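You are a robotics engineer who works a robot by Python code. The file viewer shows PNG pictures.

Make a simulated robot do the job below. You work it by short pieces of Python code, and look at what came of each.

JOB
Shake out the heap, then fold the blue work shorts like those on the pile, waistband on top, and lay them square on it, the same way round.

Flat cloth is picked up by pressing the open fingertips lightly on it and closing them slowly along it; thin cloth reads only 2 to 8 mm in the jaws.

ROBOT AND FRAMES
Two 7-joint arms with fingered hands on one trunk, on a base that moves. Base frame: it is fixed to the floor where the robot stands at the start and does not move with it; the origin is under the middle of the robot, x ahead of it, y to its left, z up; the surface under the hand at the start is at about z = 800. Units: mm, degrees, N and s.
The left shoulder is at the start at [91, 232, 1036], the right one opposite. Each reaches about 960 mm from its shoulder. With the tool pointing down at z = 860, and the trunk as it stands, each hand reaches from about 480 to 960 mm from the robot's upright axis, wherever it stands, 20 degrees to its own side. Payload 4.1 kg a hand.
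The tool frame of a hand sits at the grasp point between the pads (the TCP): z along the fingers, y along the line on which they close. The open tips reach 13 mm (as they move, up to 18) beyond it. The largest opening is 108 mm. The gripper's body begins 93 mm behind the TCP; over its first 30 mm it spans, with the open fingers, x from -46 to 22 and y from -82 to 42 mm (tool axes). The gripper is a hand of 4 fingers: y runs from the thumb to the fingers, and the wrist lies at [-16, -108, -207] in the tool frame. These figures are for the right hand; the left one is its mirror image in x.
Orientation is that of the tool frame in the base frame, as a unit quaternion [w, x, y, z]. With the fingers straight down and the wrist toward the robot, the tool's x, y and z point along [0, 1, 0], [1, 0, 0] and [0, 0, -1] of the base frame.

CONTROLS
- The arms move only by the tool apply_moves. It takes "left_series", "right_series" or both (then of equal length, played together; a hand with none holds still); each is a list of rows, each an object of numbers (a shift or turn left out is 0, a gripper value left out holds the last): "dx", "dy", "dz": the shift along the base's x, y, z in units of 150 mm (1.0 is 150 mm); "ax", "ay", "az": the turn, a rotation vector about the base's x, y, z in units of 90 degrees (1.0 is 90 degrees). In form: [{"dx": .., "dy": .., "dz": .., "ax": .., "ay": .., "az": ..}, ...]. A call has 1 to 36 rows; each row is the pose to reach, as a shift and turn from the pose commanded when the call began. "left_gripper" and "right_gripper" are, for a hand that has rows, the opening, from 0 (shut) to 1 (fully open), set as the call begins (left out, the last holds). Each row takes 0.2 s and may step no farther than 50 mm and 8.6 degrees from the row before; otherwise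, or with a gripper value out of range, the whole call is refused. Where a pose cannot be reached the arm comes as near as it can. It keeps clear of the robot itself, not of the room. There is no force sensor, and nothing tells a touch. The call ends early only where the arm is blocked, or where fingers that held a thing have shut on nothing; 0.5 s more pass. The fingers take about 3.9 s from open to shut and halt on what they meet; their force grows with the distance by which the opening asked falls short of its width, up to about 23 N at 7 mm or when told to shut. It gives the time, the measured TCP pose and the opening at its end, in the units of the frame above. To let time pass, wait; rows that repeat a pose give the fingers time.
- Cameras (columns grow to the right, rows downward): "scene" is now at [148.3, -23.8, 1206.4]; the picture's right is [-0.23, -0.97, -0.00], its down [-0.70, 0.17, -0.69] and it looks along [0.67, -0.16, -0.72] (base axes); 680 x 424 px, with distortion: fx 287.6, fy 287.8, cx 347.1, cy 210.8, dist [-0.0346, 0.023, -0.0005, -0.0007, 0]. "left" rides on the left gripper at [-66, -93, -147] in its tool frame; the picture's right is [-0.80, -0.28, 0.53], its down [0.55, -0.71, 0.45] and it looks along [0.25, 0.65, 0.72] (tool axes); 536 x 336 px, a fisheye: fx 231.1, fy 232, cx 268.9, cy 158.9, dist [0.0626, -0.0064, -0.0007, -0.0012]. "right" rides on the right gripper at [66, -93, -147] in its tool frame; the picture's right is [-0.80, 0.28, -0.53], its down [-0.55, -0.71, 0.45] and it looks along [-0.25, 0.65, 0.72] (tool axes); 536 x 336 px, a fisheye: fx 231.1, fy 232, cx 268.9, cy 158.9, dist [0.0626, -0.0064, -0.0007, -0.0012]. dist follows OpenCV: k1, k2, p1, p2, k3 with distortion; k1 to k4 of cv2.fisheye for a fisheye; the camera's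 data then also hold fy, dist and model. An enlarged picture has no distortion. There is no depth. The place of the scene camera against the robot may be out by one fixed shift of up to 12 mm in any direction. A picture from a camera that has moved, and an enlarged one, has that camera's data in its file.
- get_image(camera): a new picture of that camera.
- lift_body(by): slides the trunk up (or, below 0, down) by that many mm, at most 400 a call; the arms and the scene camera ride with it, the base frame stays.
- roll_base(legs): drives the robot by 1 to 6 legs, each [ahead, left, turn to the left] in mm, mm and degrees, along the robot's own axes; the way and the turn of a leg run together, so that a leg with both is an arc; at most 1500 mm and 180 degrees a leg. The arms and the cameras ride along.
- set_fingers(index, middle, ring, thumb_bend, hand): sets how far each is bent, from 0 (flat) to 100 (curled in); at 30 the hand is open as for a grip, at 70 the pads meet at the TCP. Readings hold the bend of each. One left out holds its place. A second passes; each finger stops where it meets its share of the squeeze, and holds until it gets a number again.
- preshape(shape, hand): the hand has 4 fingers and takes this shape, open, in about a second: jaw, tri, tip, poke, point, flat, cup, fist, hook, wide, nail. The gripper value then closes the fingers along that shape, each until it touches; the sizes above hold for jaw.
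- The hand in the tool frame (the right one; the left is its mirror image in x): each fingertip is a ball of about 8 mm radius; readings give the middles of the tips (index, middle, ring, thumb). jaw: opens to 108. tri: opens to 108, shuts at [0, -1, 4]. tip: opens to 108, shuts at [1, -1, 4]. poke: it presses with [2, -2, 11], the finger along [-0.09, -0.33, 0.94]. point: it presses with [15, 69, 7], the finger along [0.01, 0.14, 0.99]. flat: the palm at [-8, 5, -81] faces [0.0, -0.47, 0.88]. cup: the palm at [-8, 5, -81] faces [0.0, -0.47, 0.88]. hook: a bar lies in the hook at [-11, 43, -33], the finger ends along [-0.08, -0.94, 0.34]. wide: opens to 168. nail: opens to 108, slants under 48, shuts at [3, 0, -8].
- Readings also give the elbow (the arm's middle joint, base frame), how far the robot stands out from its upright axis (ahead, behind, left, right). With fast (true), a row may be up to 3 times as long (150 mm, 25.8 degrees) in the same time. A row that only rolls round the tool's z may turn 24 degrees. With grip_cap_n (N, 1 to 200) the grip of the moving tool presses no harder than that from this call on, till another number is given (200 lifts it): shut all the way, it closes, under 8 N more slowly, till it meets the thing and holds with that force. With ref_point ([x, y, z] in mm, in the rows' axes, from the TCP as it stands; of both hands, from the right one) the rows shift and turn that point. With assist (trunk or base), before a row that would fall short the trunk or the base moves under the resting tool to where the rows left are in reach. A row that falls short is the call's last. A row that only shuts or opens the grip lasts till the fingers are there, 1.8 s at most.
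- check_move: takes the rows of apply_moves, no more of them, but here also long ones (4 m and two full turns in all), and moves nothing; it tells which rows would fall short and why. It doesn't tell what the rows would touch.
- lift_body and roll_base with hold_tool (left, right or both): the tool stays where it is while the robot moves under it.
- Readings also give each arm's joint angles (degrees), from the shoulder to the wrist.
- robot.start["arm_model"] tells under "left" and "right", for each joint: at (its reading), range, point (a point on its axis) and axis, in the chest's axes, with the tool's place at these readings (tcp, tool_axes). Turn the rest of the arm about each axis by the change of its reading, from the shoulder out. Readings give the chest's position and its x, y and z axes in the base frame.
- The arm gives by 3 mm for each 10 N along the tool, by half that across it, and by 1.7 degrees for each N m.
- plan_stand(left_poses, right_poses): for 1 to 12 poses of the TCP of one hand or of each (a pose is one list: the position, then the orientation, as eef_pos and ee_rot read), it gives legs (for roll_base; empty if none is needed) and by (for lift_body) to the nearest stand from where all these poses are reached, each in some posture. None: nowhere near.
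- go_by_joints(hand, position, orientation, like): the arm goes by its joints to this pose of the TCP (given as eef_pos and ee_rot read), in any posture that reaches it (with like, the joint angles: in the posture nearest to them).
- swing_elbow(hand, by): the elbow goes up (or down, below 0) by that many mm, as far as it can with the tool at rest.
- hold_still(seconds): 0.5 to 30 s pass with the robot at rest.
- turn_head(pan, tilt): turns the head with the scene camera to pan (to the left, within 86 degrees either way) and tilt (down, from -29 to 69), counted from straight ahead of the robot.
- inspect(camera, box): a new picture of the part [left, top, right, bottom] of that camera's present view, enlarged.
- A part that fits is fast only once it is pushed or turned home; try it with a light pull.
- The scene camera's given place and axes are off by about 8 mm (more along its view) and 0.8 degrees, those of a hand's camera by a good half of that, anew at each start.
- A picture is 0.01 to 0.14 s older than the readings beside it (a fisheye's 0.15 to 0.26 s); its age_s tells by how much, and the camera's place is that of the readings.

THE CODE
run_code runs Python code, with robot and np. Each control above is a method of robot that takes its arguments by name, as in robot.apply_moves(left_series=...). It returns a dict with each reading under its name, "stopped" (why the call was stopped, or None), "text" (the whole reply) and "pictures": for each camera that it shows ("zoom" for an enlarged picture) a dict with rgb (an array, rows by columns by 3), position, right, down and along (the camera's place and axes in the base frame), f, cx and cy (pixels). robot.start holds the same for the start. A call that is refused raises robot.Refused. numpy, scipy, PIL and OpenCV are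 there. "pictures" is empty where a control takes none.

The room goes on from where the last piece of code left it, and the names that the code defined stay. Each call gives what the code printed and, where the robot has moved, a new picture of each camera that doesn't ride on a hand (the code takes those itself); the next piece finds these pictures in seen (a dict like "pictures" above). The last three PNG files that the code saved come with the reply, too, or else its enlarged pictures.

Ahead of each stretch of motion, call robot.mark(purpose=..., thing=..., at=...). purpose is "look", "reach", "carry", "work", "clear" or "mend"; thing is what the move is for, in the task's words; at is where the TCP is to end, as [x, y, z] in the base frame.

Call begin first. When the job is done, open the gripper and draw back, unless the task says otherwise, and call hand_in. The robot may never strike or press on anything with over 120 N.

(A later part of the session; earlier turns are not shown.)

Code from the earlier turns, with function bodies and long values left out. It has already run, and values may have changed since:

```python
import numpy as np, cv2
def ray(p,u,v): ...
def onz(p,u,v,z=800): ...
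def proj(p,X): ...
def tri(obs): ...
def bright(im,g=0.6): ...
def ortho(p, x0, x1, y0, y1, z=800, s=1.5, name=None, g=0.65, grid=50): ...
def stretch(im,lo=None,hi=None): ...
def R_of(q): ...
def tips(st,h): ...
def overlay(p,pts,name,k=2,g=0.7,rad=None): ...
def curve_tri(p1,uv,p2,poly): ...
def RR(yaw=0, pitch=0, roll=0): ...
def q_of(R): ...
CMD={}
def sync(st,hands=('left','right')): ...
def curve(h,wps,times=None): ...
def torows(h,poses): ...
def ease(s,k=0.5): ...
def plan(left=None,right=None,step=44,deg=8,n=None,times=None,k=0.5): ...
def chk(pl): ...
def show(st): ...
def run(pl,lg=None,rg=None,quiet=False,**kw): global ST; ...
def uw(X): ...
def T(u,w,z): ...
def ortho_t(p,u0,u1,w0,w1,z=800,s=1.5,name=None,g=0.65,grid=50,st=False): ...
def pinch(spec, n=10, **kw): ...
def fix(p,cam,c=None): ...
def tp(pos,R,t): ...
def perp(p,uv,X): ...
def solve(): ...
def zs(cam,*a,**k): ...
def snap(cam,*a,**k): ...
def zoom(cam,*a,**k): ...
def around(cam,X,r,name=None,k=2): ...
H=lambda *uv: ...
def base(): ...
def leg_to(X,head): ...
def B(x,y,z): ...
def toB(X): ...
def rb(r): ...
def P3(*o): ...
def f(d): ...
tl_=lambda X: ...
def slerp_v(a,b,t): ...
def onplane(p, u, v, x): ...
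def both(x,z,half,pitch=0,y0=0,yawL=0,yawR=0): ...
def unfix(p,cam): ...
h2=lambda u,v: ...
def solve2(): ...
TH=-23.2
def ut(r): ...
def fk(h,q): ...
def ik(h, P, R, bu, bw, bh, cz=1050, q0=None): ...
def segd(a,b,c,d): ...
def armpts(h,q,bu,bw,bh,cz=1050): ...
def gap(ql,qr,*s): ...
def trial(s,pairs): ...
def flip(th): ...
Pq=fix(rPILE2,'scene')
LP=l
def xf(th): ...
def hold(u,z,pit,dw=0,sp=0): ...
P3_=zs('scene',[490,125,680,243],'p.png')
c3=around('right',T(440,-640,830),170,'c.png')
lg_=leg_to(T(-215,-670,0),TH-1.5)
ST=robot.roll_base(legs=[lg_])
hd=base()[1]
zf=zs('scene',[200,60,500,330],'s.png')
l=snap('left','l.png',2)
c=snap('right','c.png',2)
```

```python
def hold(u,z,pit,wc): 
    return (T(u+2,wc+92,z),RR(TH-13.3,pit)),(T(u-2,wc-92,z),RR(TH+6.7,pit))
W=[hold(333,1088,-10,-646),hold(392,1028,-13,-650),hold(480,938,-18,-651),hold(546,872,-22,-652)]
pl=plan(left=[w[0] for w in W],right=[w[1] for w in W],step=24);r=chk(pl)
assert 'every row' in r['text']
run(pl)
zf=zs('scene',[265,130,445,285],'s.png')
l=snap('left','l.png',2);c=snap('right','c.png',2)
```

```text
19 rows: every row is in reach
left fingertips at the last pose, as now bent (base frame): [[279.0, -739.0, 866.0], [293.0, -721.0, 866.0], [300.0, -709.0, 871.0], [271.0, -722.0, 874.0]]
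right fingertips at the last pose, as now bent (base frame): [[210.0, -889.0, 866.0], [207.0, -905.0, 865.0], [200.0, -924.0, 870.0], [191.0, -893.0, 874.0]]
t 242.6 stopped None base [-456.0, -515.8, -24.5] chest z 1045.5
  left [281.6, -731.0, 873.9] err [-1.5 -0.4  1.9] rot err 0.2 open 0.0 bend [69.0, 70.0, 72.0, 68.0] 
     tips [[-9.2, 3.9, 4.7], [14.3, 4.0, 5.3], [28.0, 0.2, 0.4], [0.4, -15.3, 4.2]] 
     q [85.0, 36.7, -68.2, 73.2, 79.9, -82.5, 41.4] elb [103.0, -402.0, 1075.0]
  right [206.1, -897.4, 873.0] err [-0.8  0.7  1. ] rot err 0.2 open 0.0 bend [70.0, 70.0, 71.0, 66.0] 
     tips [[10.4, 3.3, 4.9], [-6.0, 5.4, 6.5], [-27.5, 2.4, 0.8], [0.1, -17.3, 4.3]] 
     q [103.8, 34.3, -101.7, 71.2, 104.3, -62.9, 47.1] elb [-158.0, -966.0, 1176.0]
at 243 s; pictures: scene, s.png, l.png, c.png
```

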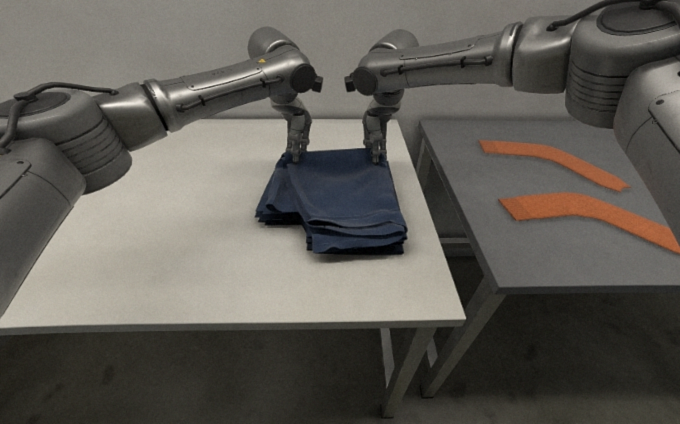

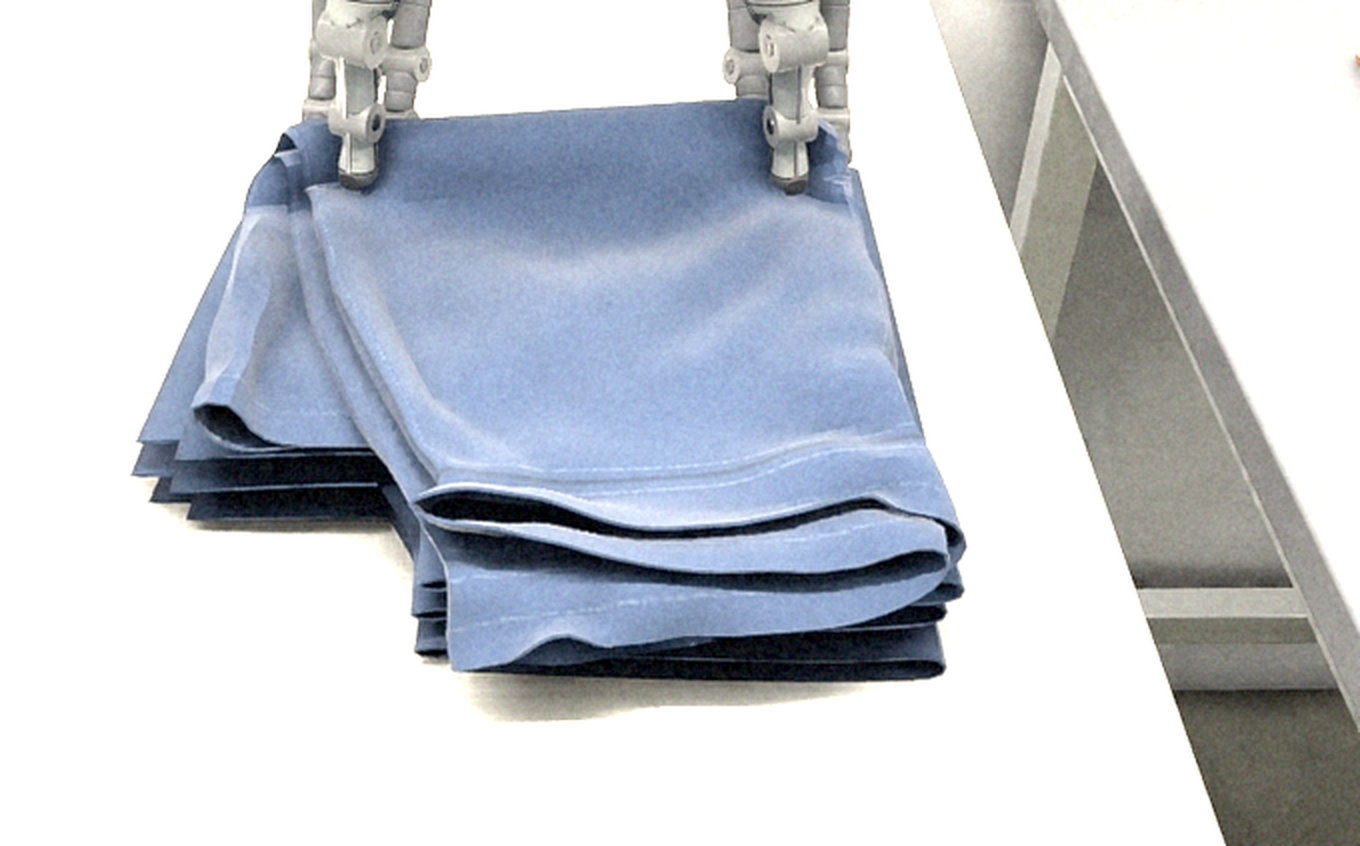

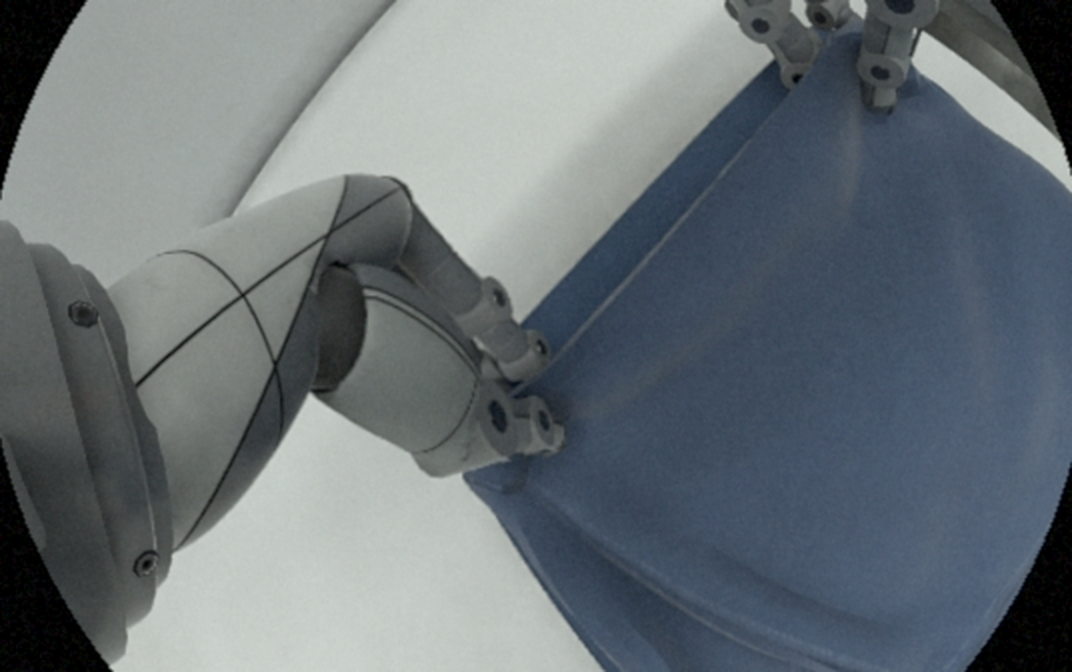

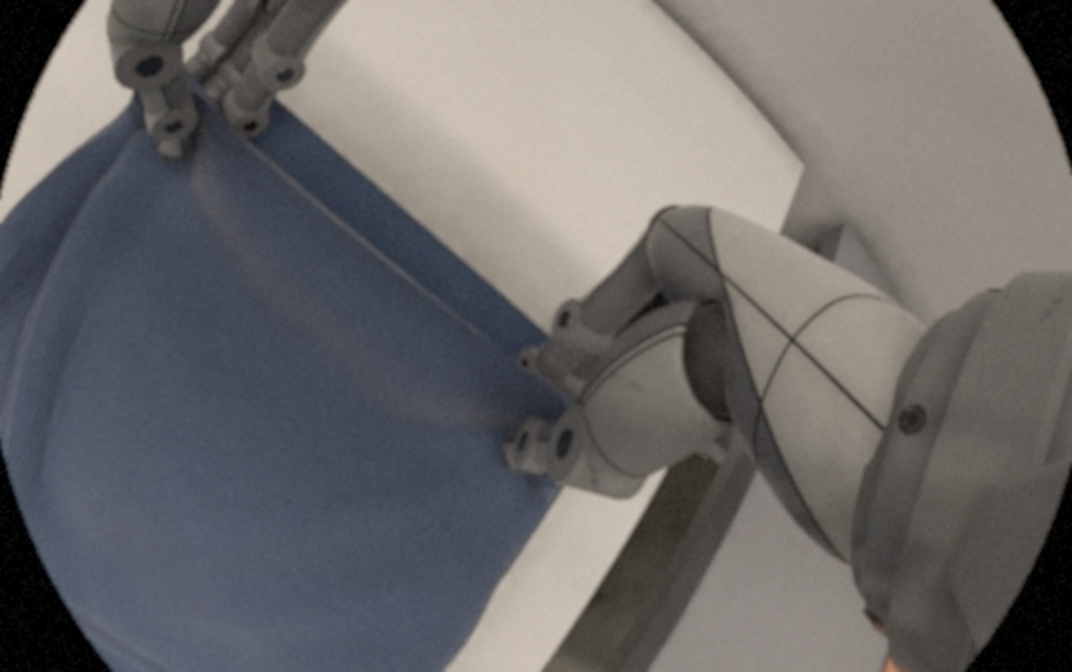

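```python
ortho_t(zf,240,640,-830,-440,z=850,s=2.4,name='a.png',st=True)
for n,uv in [('inner band left',(455,668)),('inner band mid',(700,640)),('inner band right',(900,607)),('outer band mid',(740,570)),('top band mid',(700,530)),('hem',(300,449)),('pile near right',(963,590)),('pile hem',(178,459))]:
    print(n,[uw(onz(zf,*H(*uv),z)).round(0) for z in (838,848,858)])
for uv in [(560,362),(620,290),(700,200),(770,115)]: print('fold',uw(onz(l,*H(*uv),885)).round(0))
for uv in [(530,315),(650,185),(770,65)]: print('pile far',uw(onz(l,*H(*uv),840)).round(0))
```

```text
inner band left [array([ 277., -612.,  838.]), array([ 268., -613.,  848.]), array([ 260., -614.,  858.])]
inner band mid [array([ 288., -696.,  838.]), array([ 280., -695.,  848.]), array([ 271., -694.,  858.])]
inner band right [array([ 303., -767.,  838.]), array([ 294., -764.,  848.]), array([ 285., -762.,  858.])]
outer band mid [array([ 321., -712.,  838.]), array([ 312., -710.,  848.]), array([ 302., -709.,  858.])]
top band mid [array([ 341., -698.,  838.]), array([ 332., -698.,  848.]), array([ 322., -697.,  858.])]
hem [array([ 387., -545.,  838.]), array([ 376., -548.,  848.]), array([ 365., -551.,  858.])]
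pile near right [array([ 310., -791.,  838.]), array([ 301., -788.,  848.]), array([ 292., -784.,  858.])]
pile hem [array([ 381., -499.,  838.]), array([ 370., -503.,  848.]), array([ 360., -507.,  858.])]
fold [ 544. -581.  885.]
fold [ 546. -614.  885.]
fold [ 547. -658.  885.]
fold [ 549. -702.  885.]
pile far [ 584. -576.  840.]
pile far [ 585. -661.  840.]
pile far [ 582. -752.  840.]
at 243 s; pictures: a.png
```

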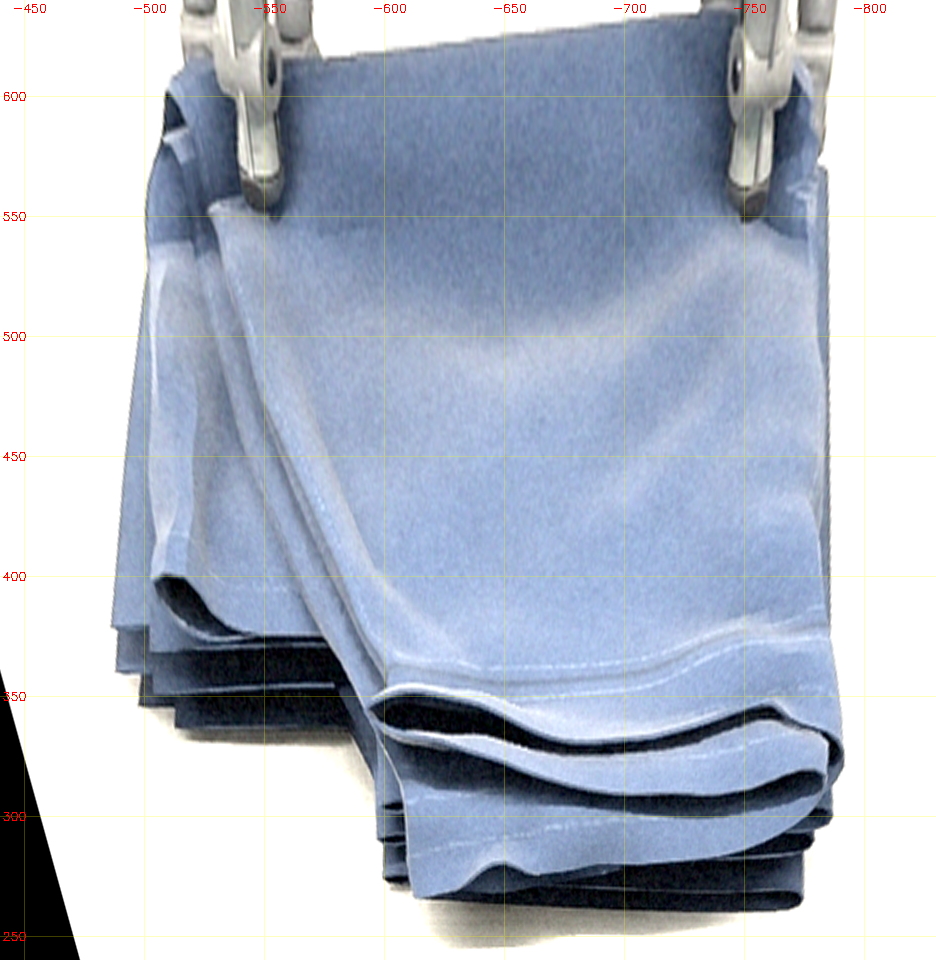

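```python
W=hold(561,869,-25,-650)
pl=plan(left=[W[0]],right=[W[1]],n=4,step=8)
rows=[hold(561+du,869+dz,-25,-650) for du,dz in [(1,0),(3,0),(5,0),(8,0),(11,0),(14,1),(17,2),(20,4)]]
p2={'left':[w[0] for w in rows],'right':[w[1] for w in rows]}
r=chk({h:pl[h]+p2[h] for h in pl});assert 'every row' in r['text']
run(pl,quiet=True)
z0=zs('scene',[265,130,445,285],'s0.png')
robot.mark(purpose='clear',thing='folded blue work shorts on the pile',at=[float(x) for x in rows[-1][1][0]])
run(p2,lg=0.5,rg=0.5)
zf=zs('scene',[265,130,445,285],'s.png')
l=snap('left','l.png',2)
```

```text
12 rows: every row is in reach
left fingertips at the last pose, as now bent (base frame): [[312.0, -751.0, 867.0], [325.0, -732.0, 867.0], [333.0, -720.0, 873.0], [304.0, -734.0, 875.0]]
right fingertips at the last pose, as now bent (base frame): [[243.0, -901.0, 867.0], [240.0, -916.0, 865.0], [233.0, -936.0, 871.0], [223.0, -905.0, 877.0]]
t 247.2 stopped None base [-455.9, -515.8, -24.5] chest z 1045.4
  left [316.0, -742.9, 872.7] err [-0.  -0.4 -0.3] rot err 0.3 open 54.2 bend [50.0, 50.0, 50.0, 50.0] 
     tips [[-7.5, 35.0, 3.8], [9.7, 33.6, 3.5], [27.7, 35.2, -0.6], [3.0, -34.5, 3.7]] 
     q [88.1, 28.4, -68.2, 53.0, 82.4, -83.7, 29.5] elb [90.0, -459.0, 1079.0]
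  right [240.3, -910.9, 872.6] err [ 0.4 -0.8 -0.4] rot err 0.4 open 52.8 bend [50.0, 50.0, 50.0, 52.0] 
     tips [[8.1, 33.9, 5.3], [-9.4, 33.9, 4.8], [-28.5, 35.3, 0.9], [-3.0, -34.9, 3.7]] 
     q [100.4, 24.6, -96.8, 48.2, 107.8, -71.3, 33.4] elb [-123.0, -920.0, 1138.0]
at 247 s; pictures: scene, s0.png, s.png, l.png
```

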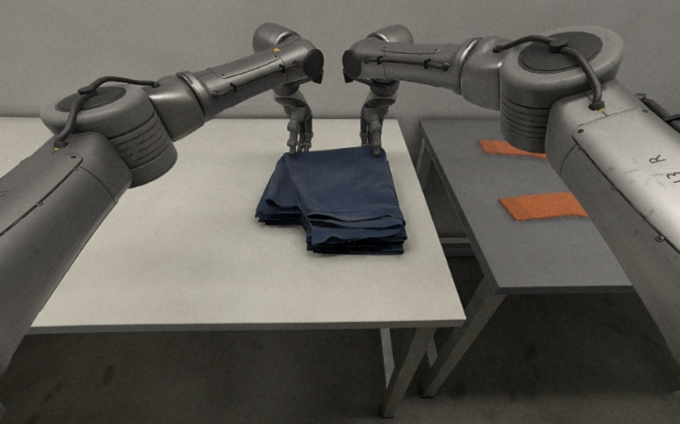

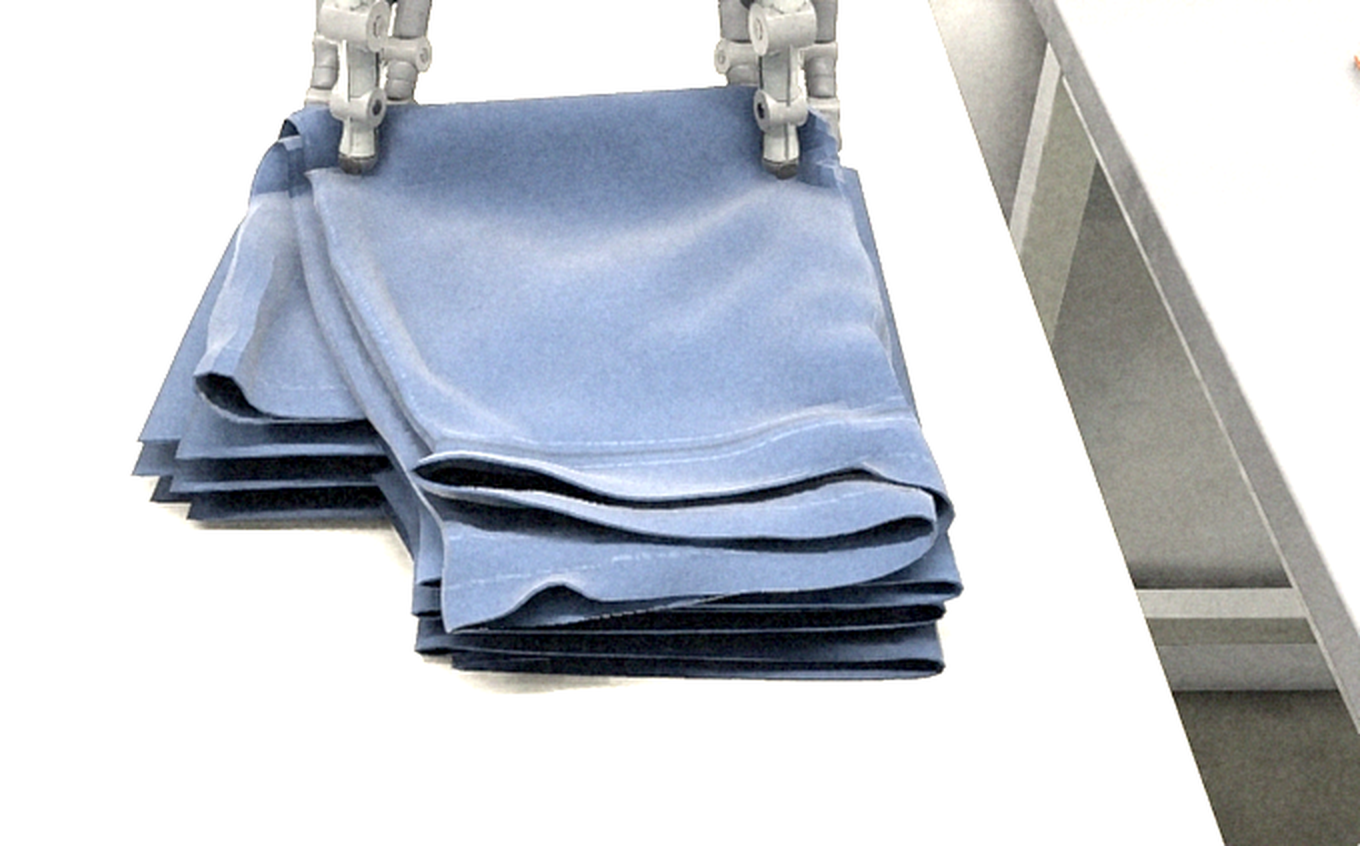

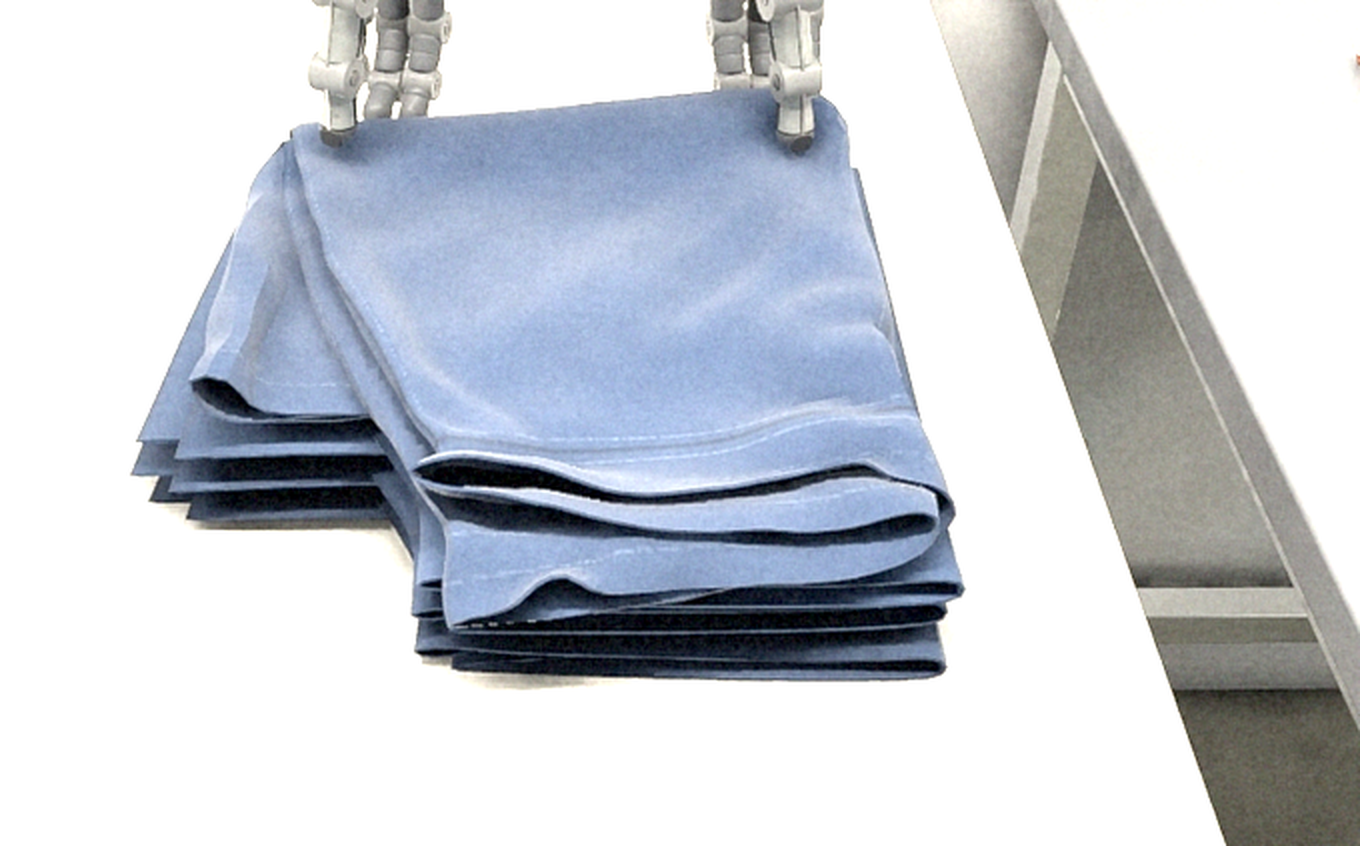

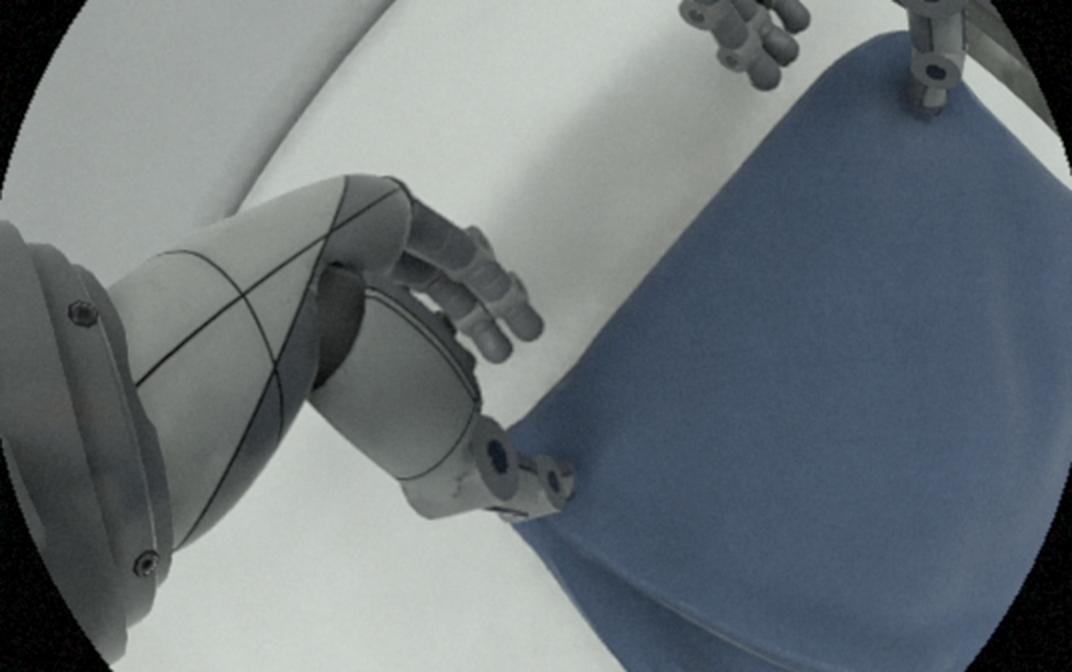

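```python
Lw=[(T(587,-557,920),RR(TH-13,-22)),(T(560,-535,985),RR(TH-13,-12)),(T(470,-490,1030),RR(TH-13,-5))]
Rw=[(T(583,-743,920),RR(TH+7,-22)),(T(558,-765,985),RR(TH+8,-12)),(T(468,-810,1030),RR(TH+10,-5))]
pl=plan(left=Lw,right=Rw,step=36);r=chk(pl);assert 'every row' in r['text']
robot.mark(purpose='clear',thing='folded blue work shorts on the pile',at=[float(x) for x in Rw[-1][0]])
run(pl)
zf=zs('scene',[250,130,450,275],'s.png')
l=snap('left','l.png',2);c=snap('right','c.png',2)
```

```text
9 rows: every row is in reach
left fingertips at the last pose, as now bent (base frame): [[262.0, -663.0, 1023.0], [272.0, -648.0, 1023.0], [284.0, -634.0, 1027.0], [212.0, -613.0, 1030.0]]
right fingertips at the last pose, as now bent (base frame): [[145.0, -929.0, 1022.0], [141.0, -946.0, 1022.0], [138.0, -964.0, 1026.0], [76.0, -924.0, 1029.0]]
t 249.6 stopped None base [-455.9, -515.8, -24.5] chest z 1042.1
  left [238.8, -635.4, 1030.1] err [-0.2  0.1  0.1] rot err 0.1 open 54.2 bend [50.0, 50.0, 50.0, 50.0] 
     tips [[-7.5, 35.0, 3.8], [9.7, 33.6, 3.5], [27.7, 35.2, -0.6], [3.0, -34.5, 3.7]] 
     q [88.2, 61.3, -59.9, 106.7, 79.0, -83.1, 53.8] elb [88.0, -251.0, 1142.0]
  right [110.4, -928.6, 1029.9] err [-0.7  0.3 -0.1] rot err 0.2 open 52.8 bend [50.0, 50.0, 50.0, 50.0] 
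     tips [[8.1, 33.9, 5.3], [-9.4, 33.9, 4.8], [-28.5, 35.3, 0.9], [-2.6, -34.7, 2.9]] 
     q [120.2, 60.3, -104.4, 105.8, 92.9, -56.6, 59.8] elb [-306.0, -1041.0, 1282.0]
at 250 s; pictures: scene, s.png, l.png, c.png
```

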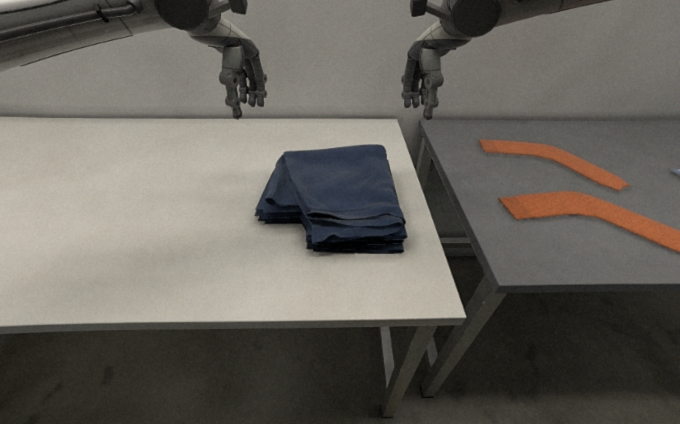

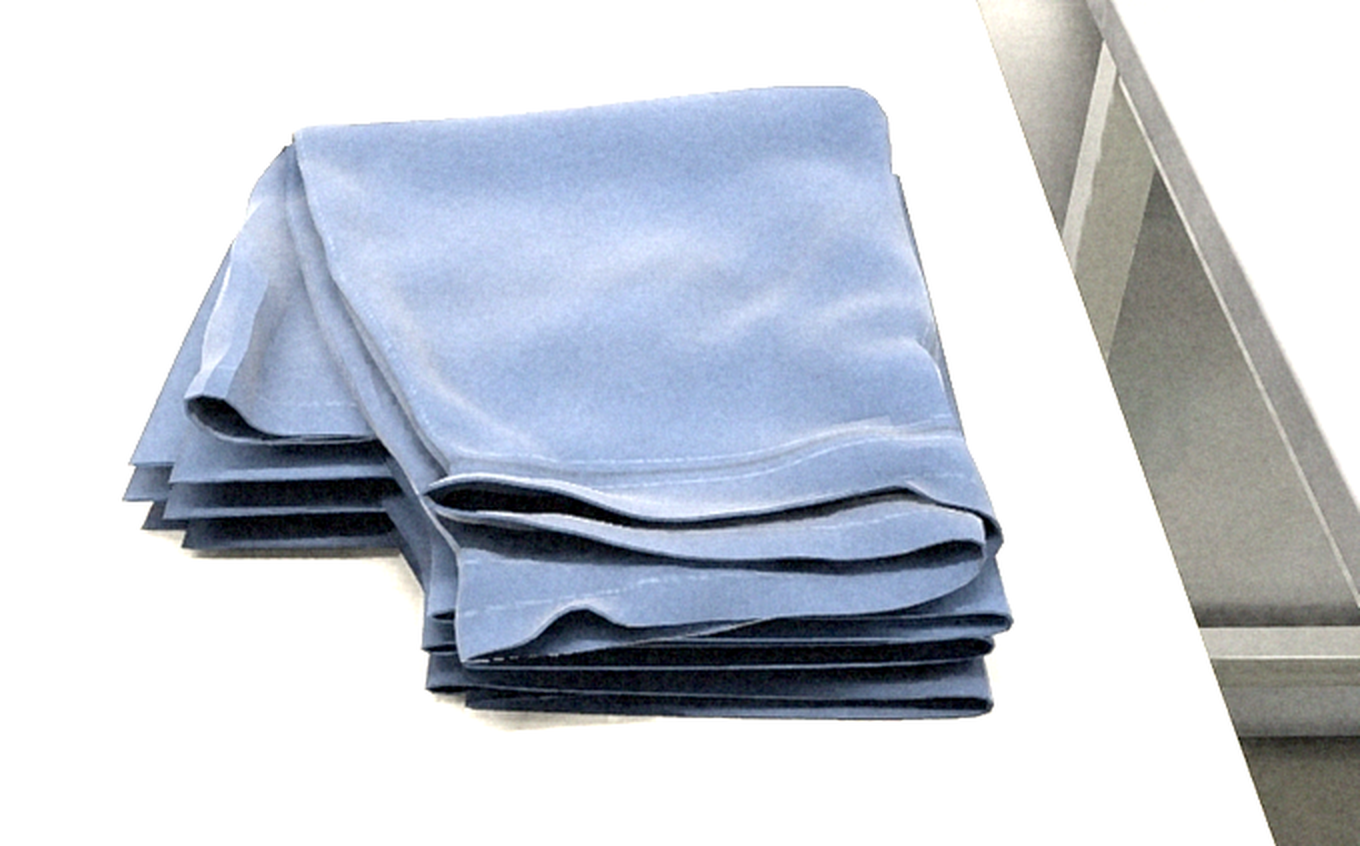

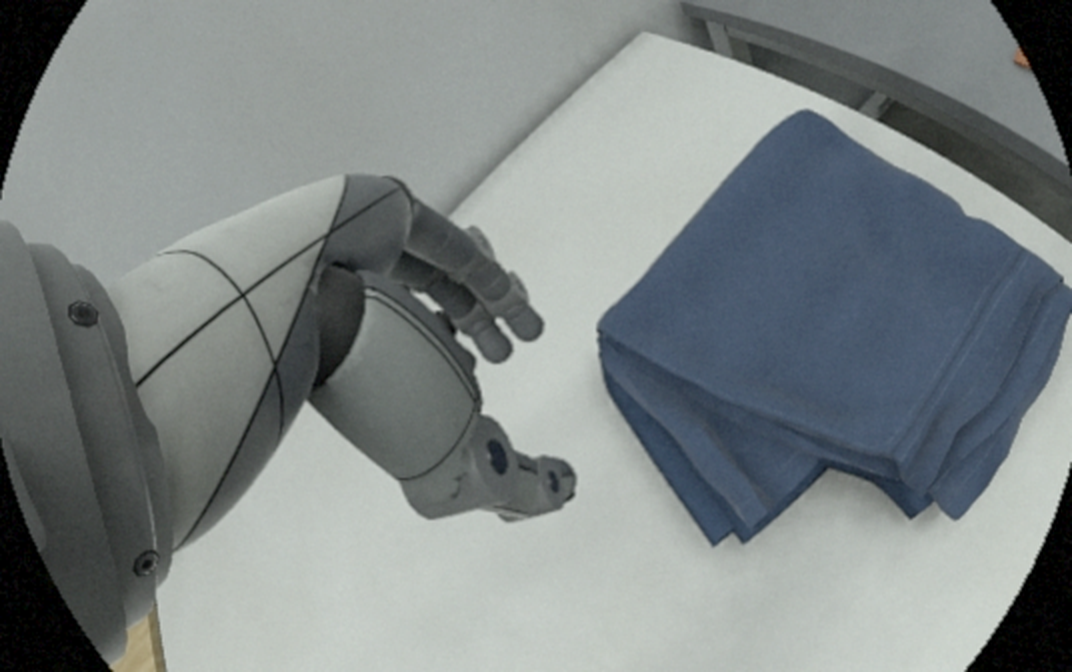

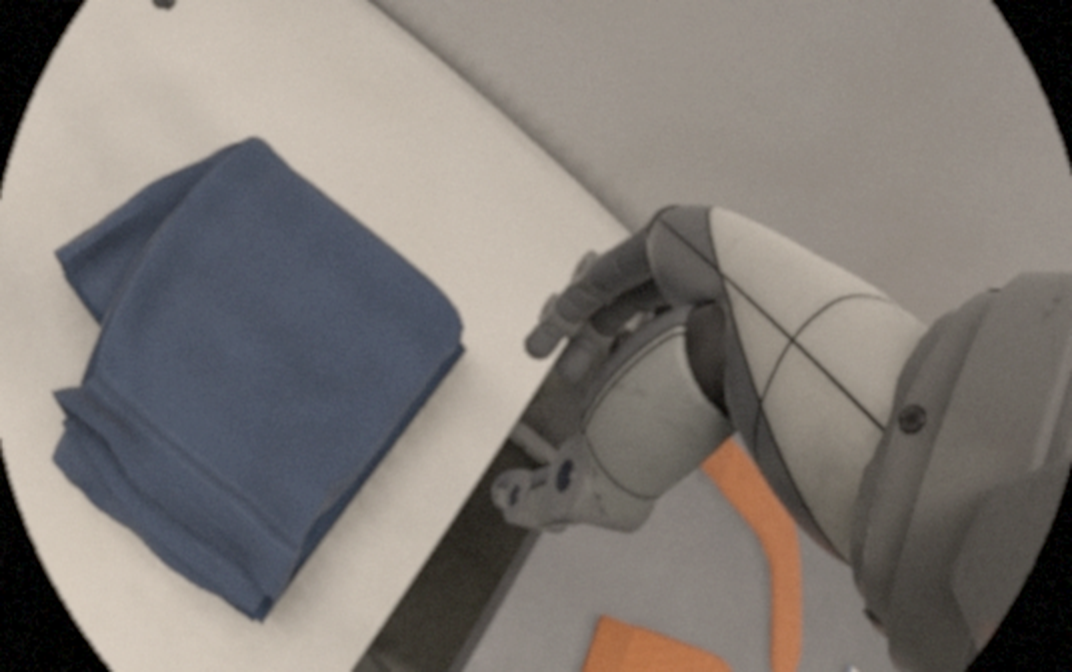

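```python
ortho_t(c,240,640,-830,-440,z=858,s=2.4,name='a.png',st=True)
lz=zs('left',[285,30,536,290],'l.png');cz=zs('right',[10,55,260,320],'c.png')
print('far right top',ut(tri([(zf,*H(860,90)),(l,*H(806,110)),(c,*H(450,300))])))
print('far left top',ut(tri([(zf,*H(298,131)),(l,*H(599,326)),(c,*H(255,138))])))
print('outer band left',ut(tri([(zf,*H(424,494)),(l,*H(905,483)),(c,*H(54,393))])))
print('inner band left',ut(tri([(zf,*H(465,661)),(l,*H(955,519)),(c,*H(54,459))])))
print('band right',ut(tri([(zf,*H(1001,535)),(l,*H(1061,280)),(c,*H(271,600))])))
```

```text
far right top ([555.7, -756.0, 904.1], [6.4, 2.2, 8.1])
far left top ([573.1, -523.1, 867.3], [1.9, 1.2, 3.1])
outer band left ([333.7, -596.3, 874.7], [1.2, 6.0, 6.6])
inner band left ([293.0, -610.9, 838.4], [1.8, 1.9, 2.9])
band right ([330.5, -785.8, 858.7], [1.4, 1.4, 1.0])
at 250 s; pictures: a.png, l.png, c.png
```

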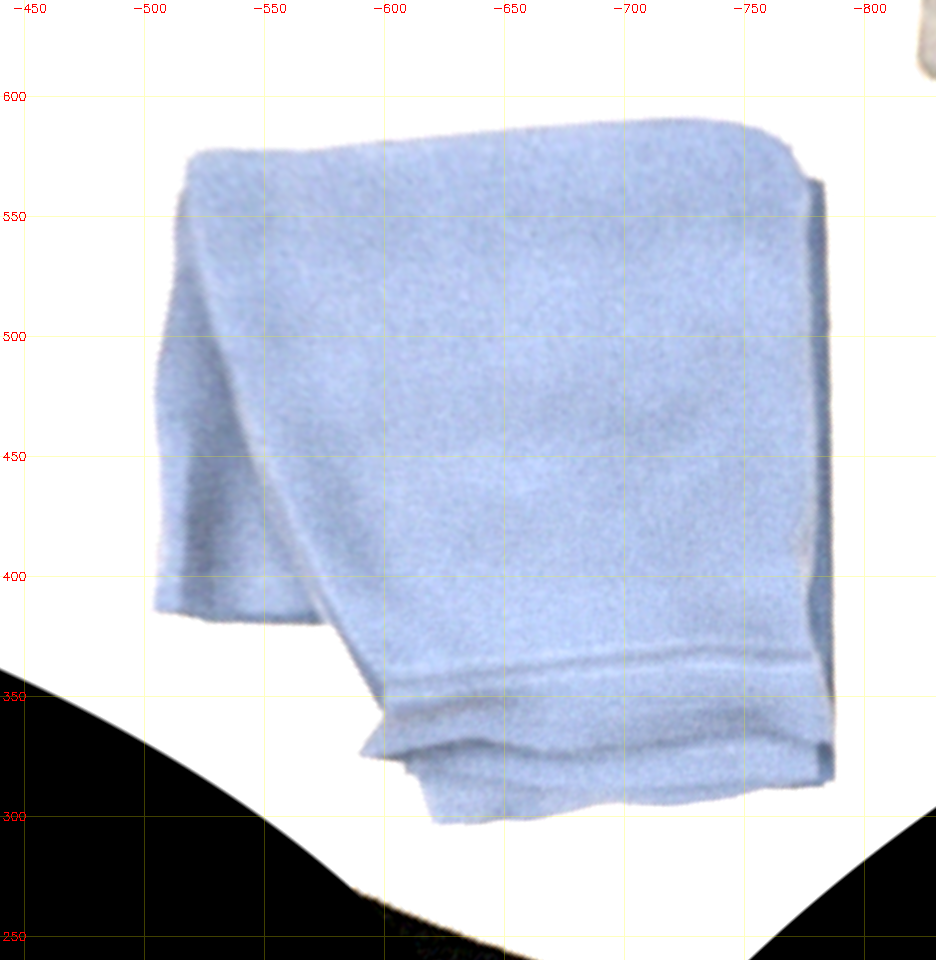

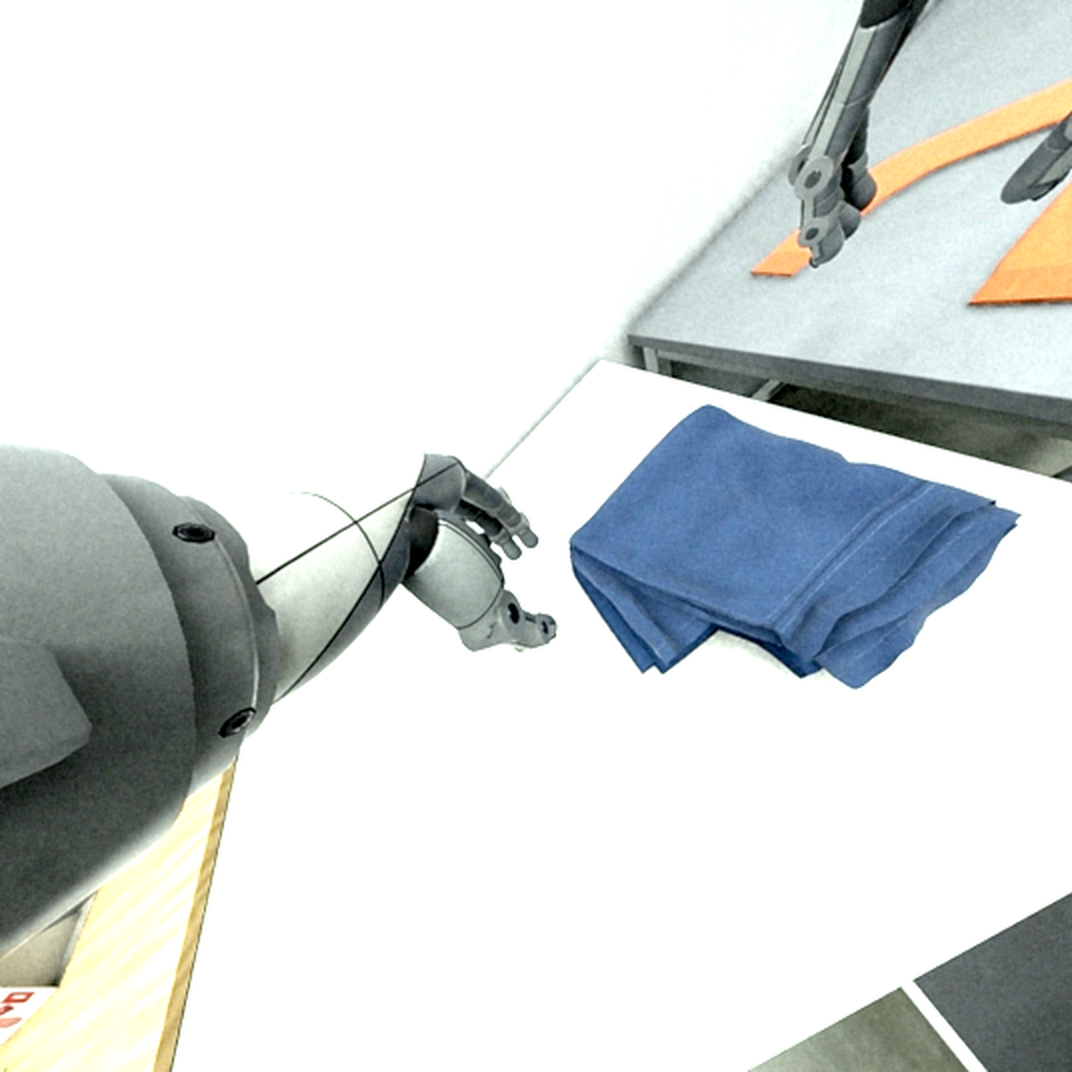

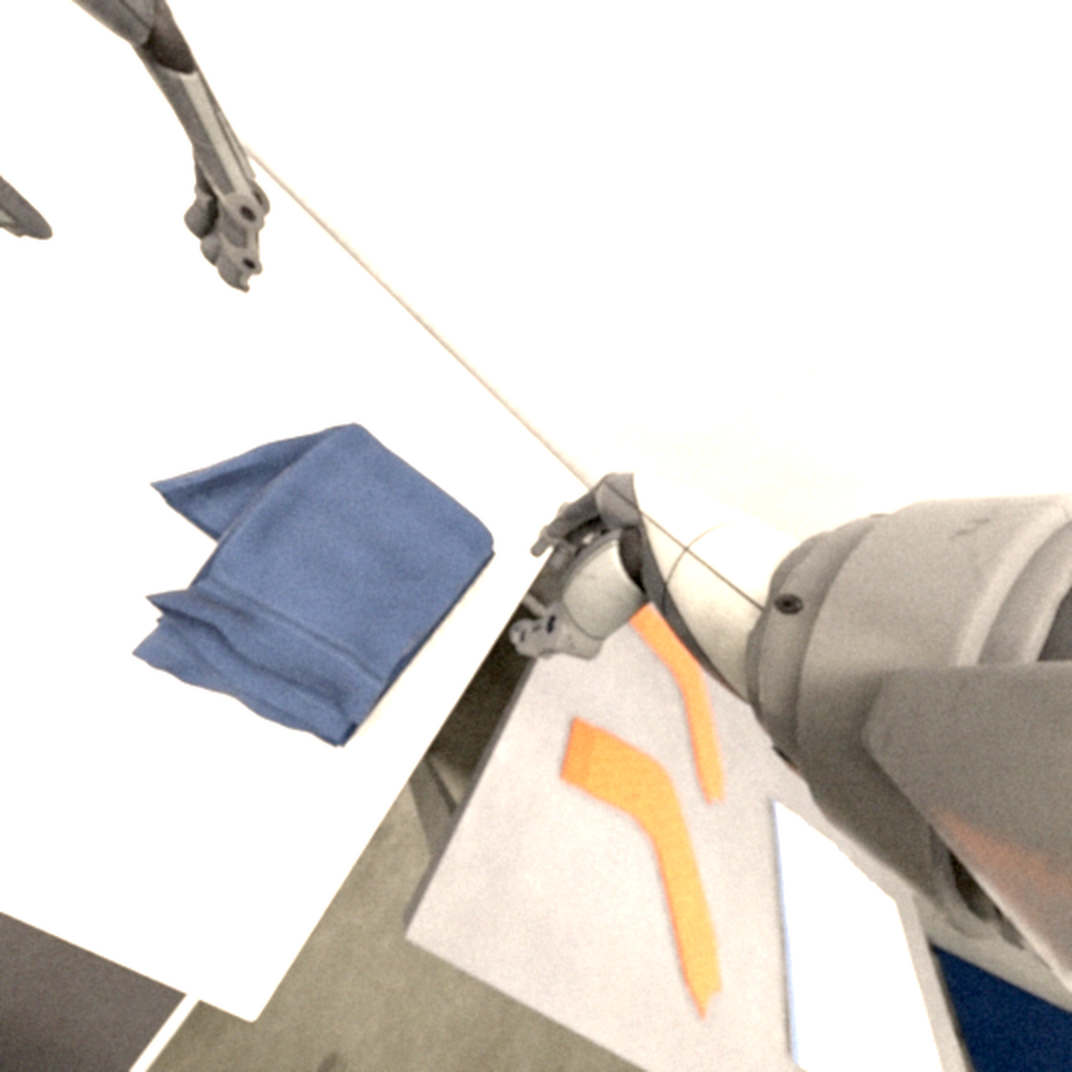

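```python
def sil(p,pts,w):
    # ray of the silhouette at lateral place w (near z=875), as line in (u,z)
    P0=uw(np.array(p['position']));Q=np.array([uw(onz(p,*H(*uv),875)) for uv in pts]);o=np.argsort(Q[:,1])
    u=np.interp(w,Q[o,1],Q[o,0]);return P0[[0,2]],np.array([u,875])
sp=[(310,127),(400,123),(500,116),(600,104),(700,94),(790,86),(850,88)]
cp=[(262,141),(300,175),(350,215),(400,255),(435,285),(452,303)]
lp=[(603,318),(640,278),(690,220),(740,165),(785,120),(803,110)]
for w in (-540,-600,-650,-700,-745):
    out=[]
    for p,pts in ((c,cp),(l,lp)):
        A=[];b=[]
        for q,qq in ((zf,sp),(p,pts)):
            P0,P1=sil(q,qq,w);d=(P1-P0)/np.linalg.norm(P1-P0);n=np.array([-d[1],d[0]]);n*=np.sign(n[1])
            A.append([n[0],n[1]+1]);b.append(n@P0-n[1]*846)   # centre (u0,846+r): n.c + r = n.P0
        u0,r=np.linalg.solve(A,b);out.append((round(u0+r),round(2*r)))
    print(w,'far extreme, thickness',out)
a=zs('scene',[345,135,400,170],'a.png')
cz=around('right',T(540,-760,870),60,'c.png')
```

```text
-540 far extreme, thickness [(573, 32), (580, 28)]
-600 far extreme, thickness [(575, 37), (583, 31)]
-650 far extreme, thickness [(577, 43), (583, 38)]
-700 far extreme, thickness [(578, 49), (582, 46)]
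-745 far extreme, thickness [(576, 55), (579, 53)]
at 250 s; pictures: a.png, c.png
```

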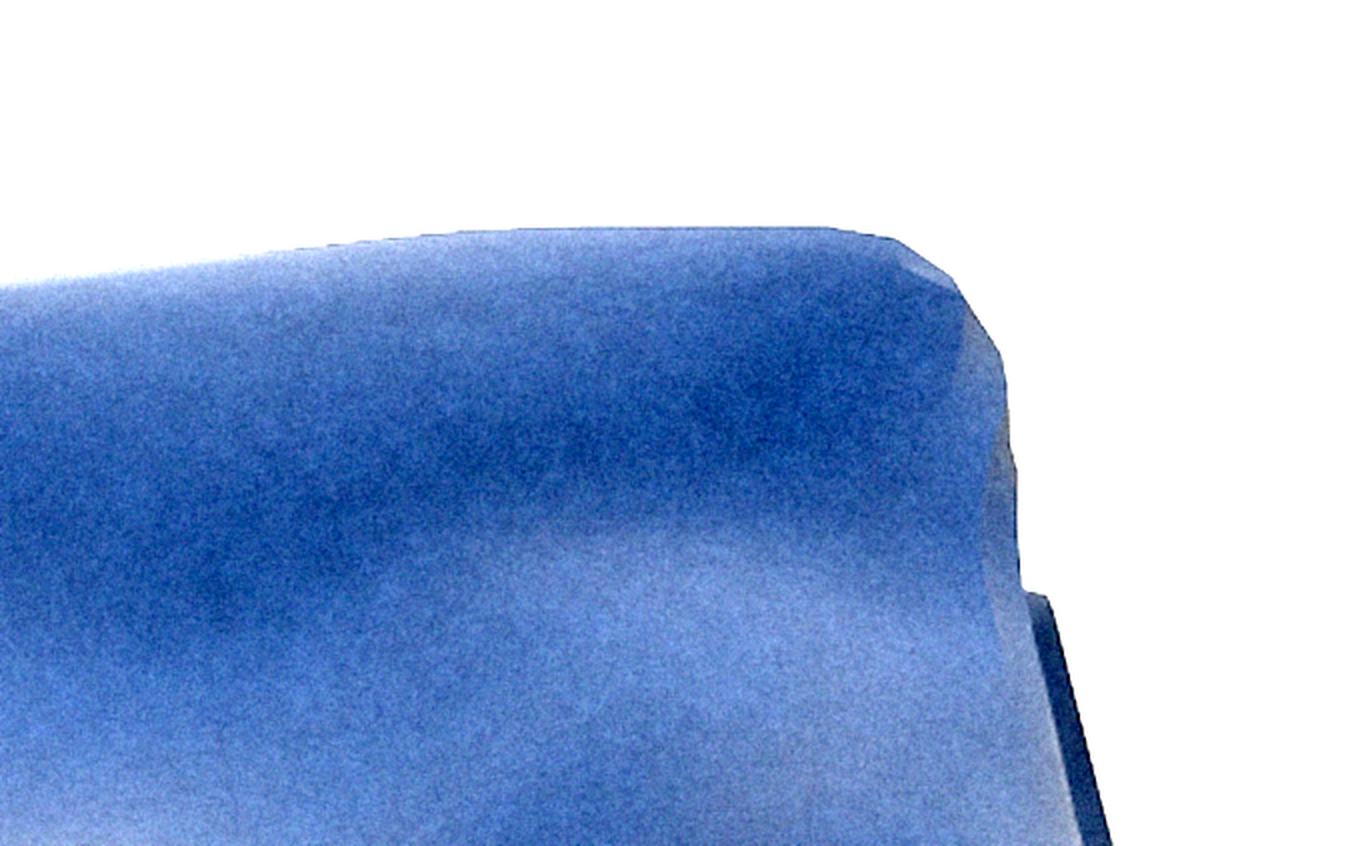

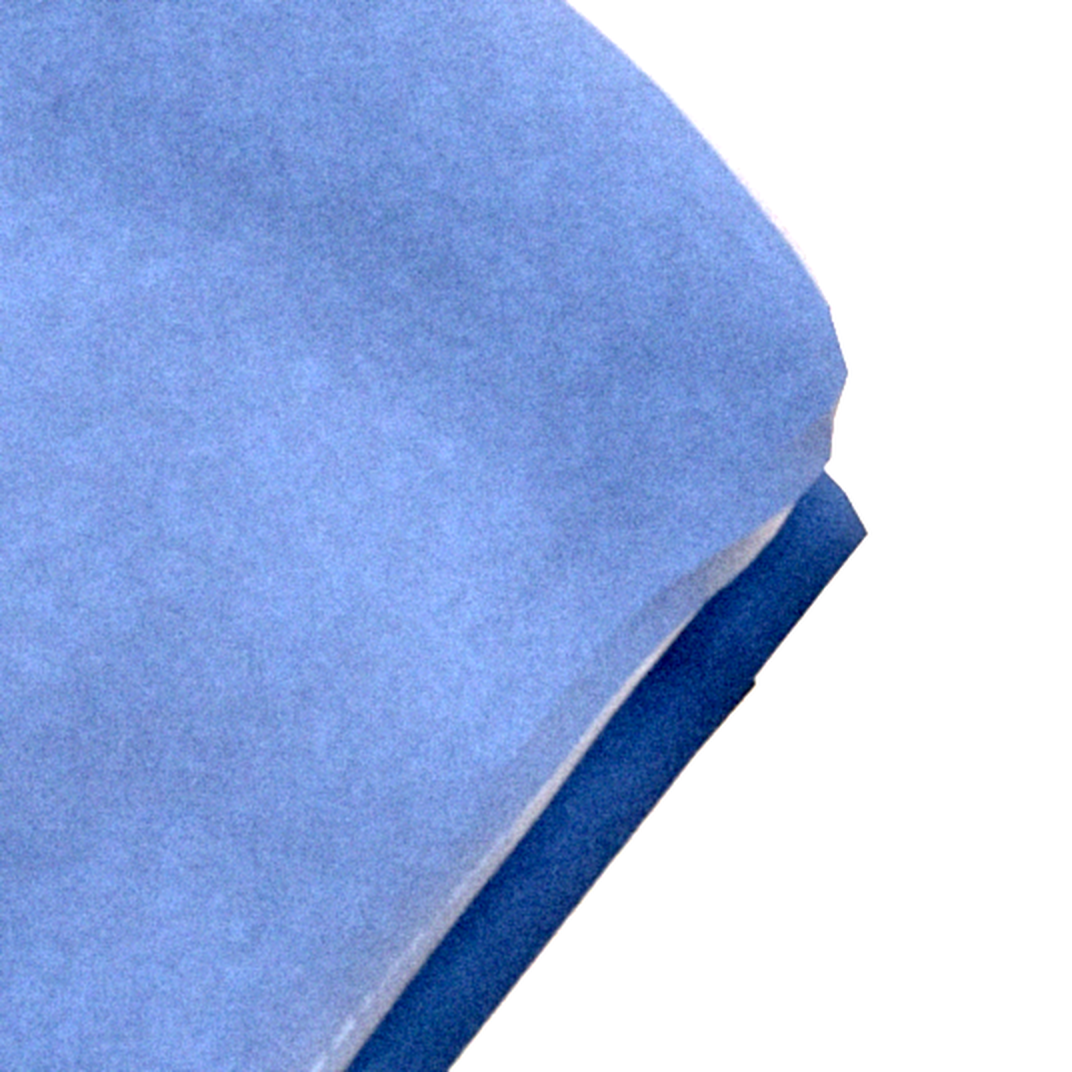

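```python
Rp=RR(TH+2,-12)
robot.mark(purpose='work',thing='raised corner of the folded blue work shorts',at=[float(x) for x in T(526,-733,886)])
p1=plan(right=[(T(515,-748,965),Rp),(T(524,-733,925),Rp)],step=36)
p1['right']+= [(T(524+du,-733,z),Rp) for du,z in [(0.5,912),(1,900),(1.5,892),(2,887),(2,886),(2,886),(2,886)]]
r=chk(p1);assert 'every row' in r['text']
run(p1)
a=zs('scene',[250,130,450,275],'a.png')
robot.mark(purpose='clear',thing='folded blue work shorts on the pile',at=[float(x) for x in T(468,-810,1030)])
run(plan(right=[(T(524,-735,935),Rp),(T(505,-765,990),RR(TH+6,-8)),(T(468,-810,1030),RR(TH+10,-5))],step=36))
zf2=zs('scene',[250,130,450,275],'s.png')
c2=snap('right','c.png',2);l2=snap('left',None,2) if False else None
```

```text
12 rows: every row is in reach
right fingertips at the last pose, as now bent (base frame): [[227.0, -885.0, 874.0], [221.0, -902.0, 874.0], [216.0, -919.0, 878.0], [161.0, -871.0, 890.0]]
t 252.4 stopped None base [-455.9, -515.8, -24.5] chest z 1043.7
  left [238.9, -635.3, 1029.7] err [-0.1  0.2 -0.3] rot err 0.2 open 54.2 bend [50.0, 50.0, 50.0, 50.0] 
     tips [[-7.5, 35.0, 3.8], [9.7, 33.6, 3.5], [27.7, 35.2, -0.6], [3.0, -34.5, 3.7]] 
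     q [88.2, 61.2, -59.9, 106.8, 79.1, -83.2, 53.8] elb [89.0, -251.0, 1143.0]
  right [194.5, -881.0, 886.6] err [-0.2 -0.1  0.6] rot err 0.2 open 53.9 bend [50.0, 50.0, 50.0, 50.0] 
     tips [[9.2, 35.4, 5.3], [-11.0, 35.0, 3.5], [-28.5, 35.3, 0.9], [-2.6, -34.7, 2.9]] 
     q [109.6, 39.8, -108.7, 88.9, 91.2, -53.2, 69.4] elb [-185.0, -981.0, 1215.0]
t 254.3 stopped None base [-455.9, -515.8, -24.4] chest z 1042.7
  left [238.8, -635.8, 1029.7] err [-0.2 -0.3 -0.3] rot err 0.2 open 54.2 bend [50.0, 50.0, 50.0, 50.0] 
     tips [[-7.5, 35.0, 3.8], [9.7, 33.6, 3.5], [27.7, 35.2, -0.6], [3.0, -34.5, 3.7]] 
     q [88.2, 61.2, -59.9, 106.6, 79.2, -83.2, 53.7] elb [89.0, -251.0, 1142.0]
  right [110.4, -928.9, 1030.0] err [-0.7 -0.   0. ] rot err 0.2 open 52.8 bend [50.0, 50.0, 50.0, 50.0] 
     tips [[8.7, 33.8, 5.1], [-9.3, 34.0, 5.1], [-28.5, 35.3, 0.9], [-2.6, -34.7, 2.9]] 
     q [120.2, 60.5, -104.5, 106.0, 92.8, -56.3, 59.9] elb [-307.0, -1041.0, 1283.0]
at 254 s; pictures: scene, a.png, s.png, c.png
```

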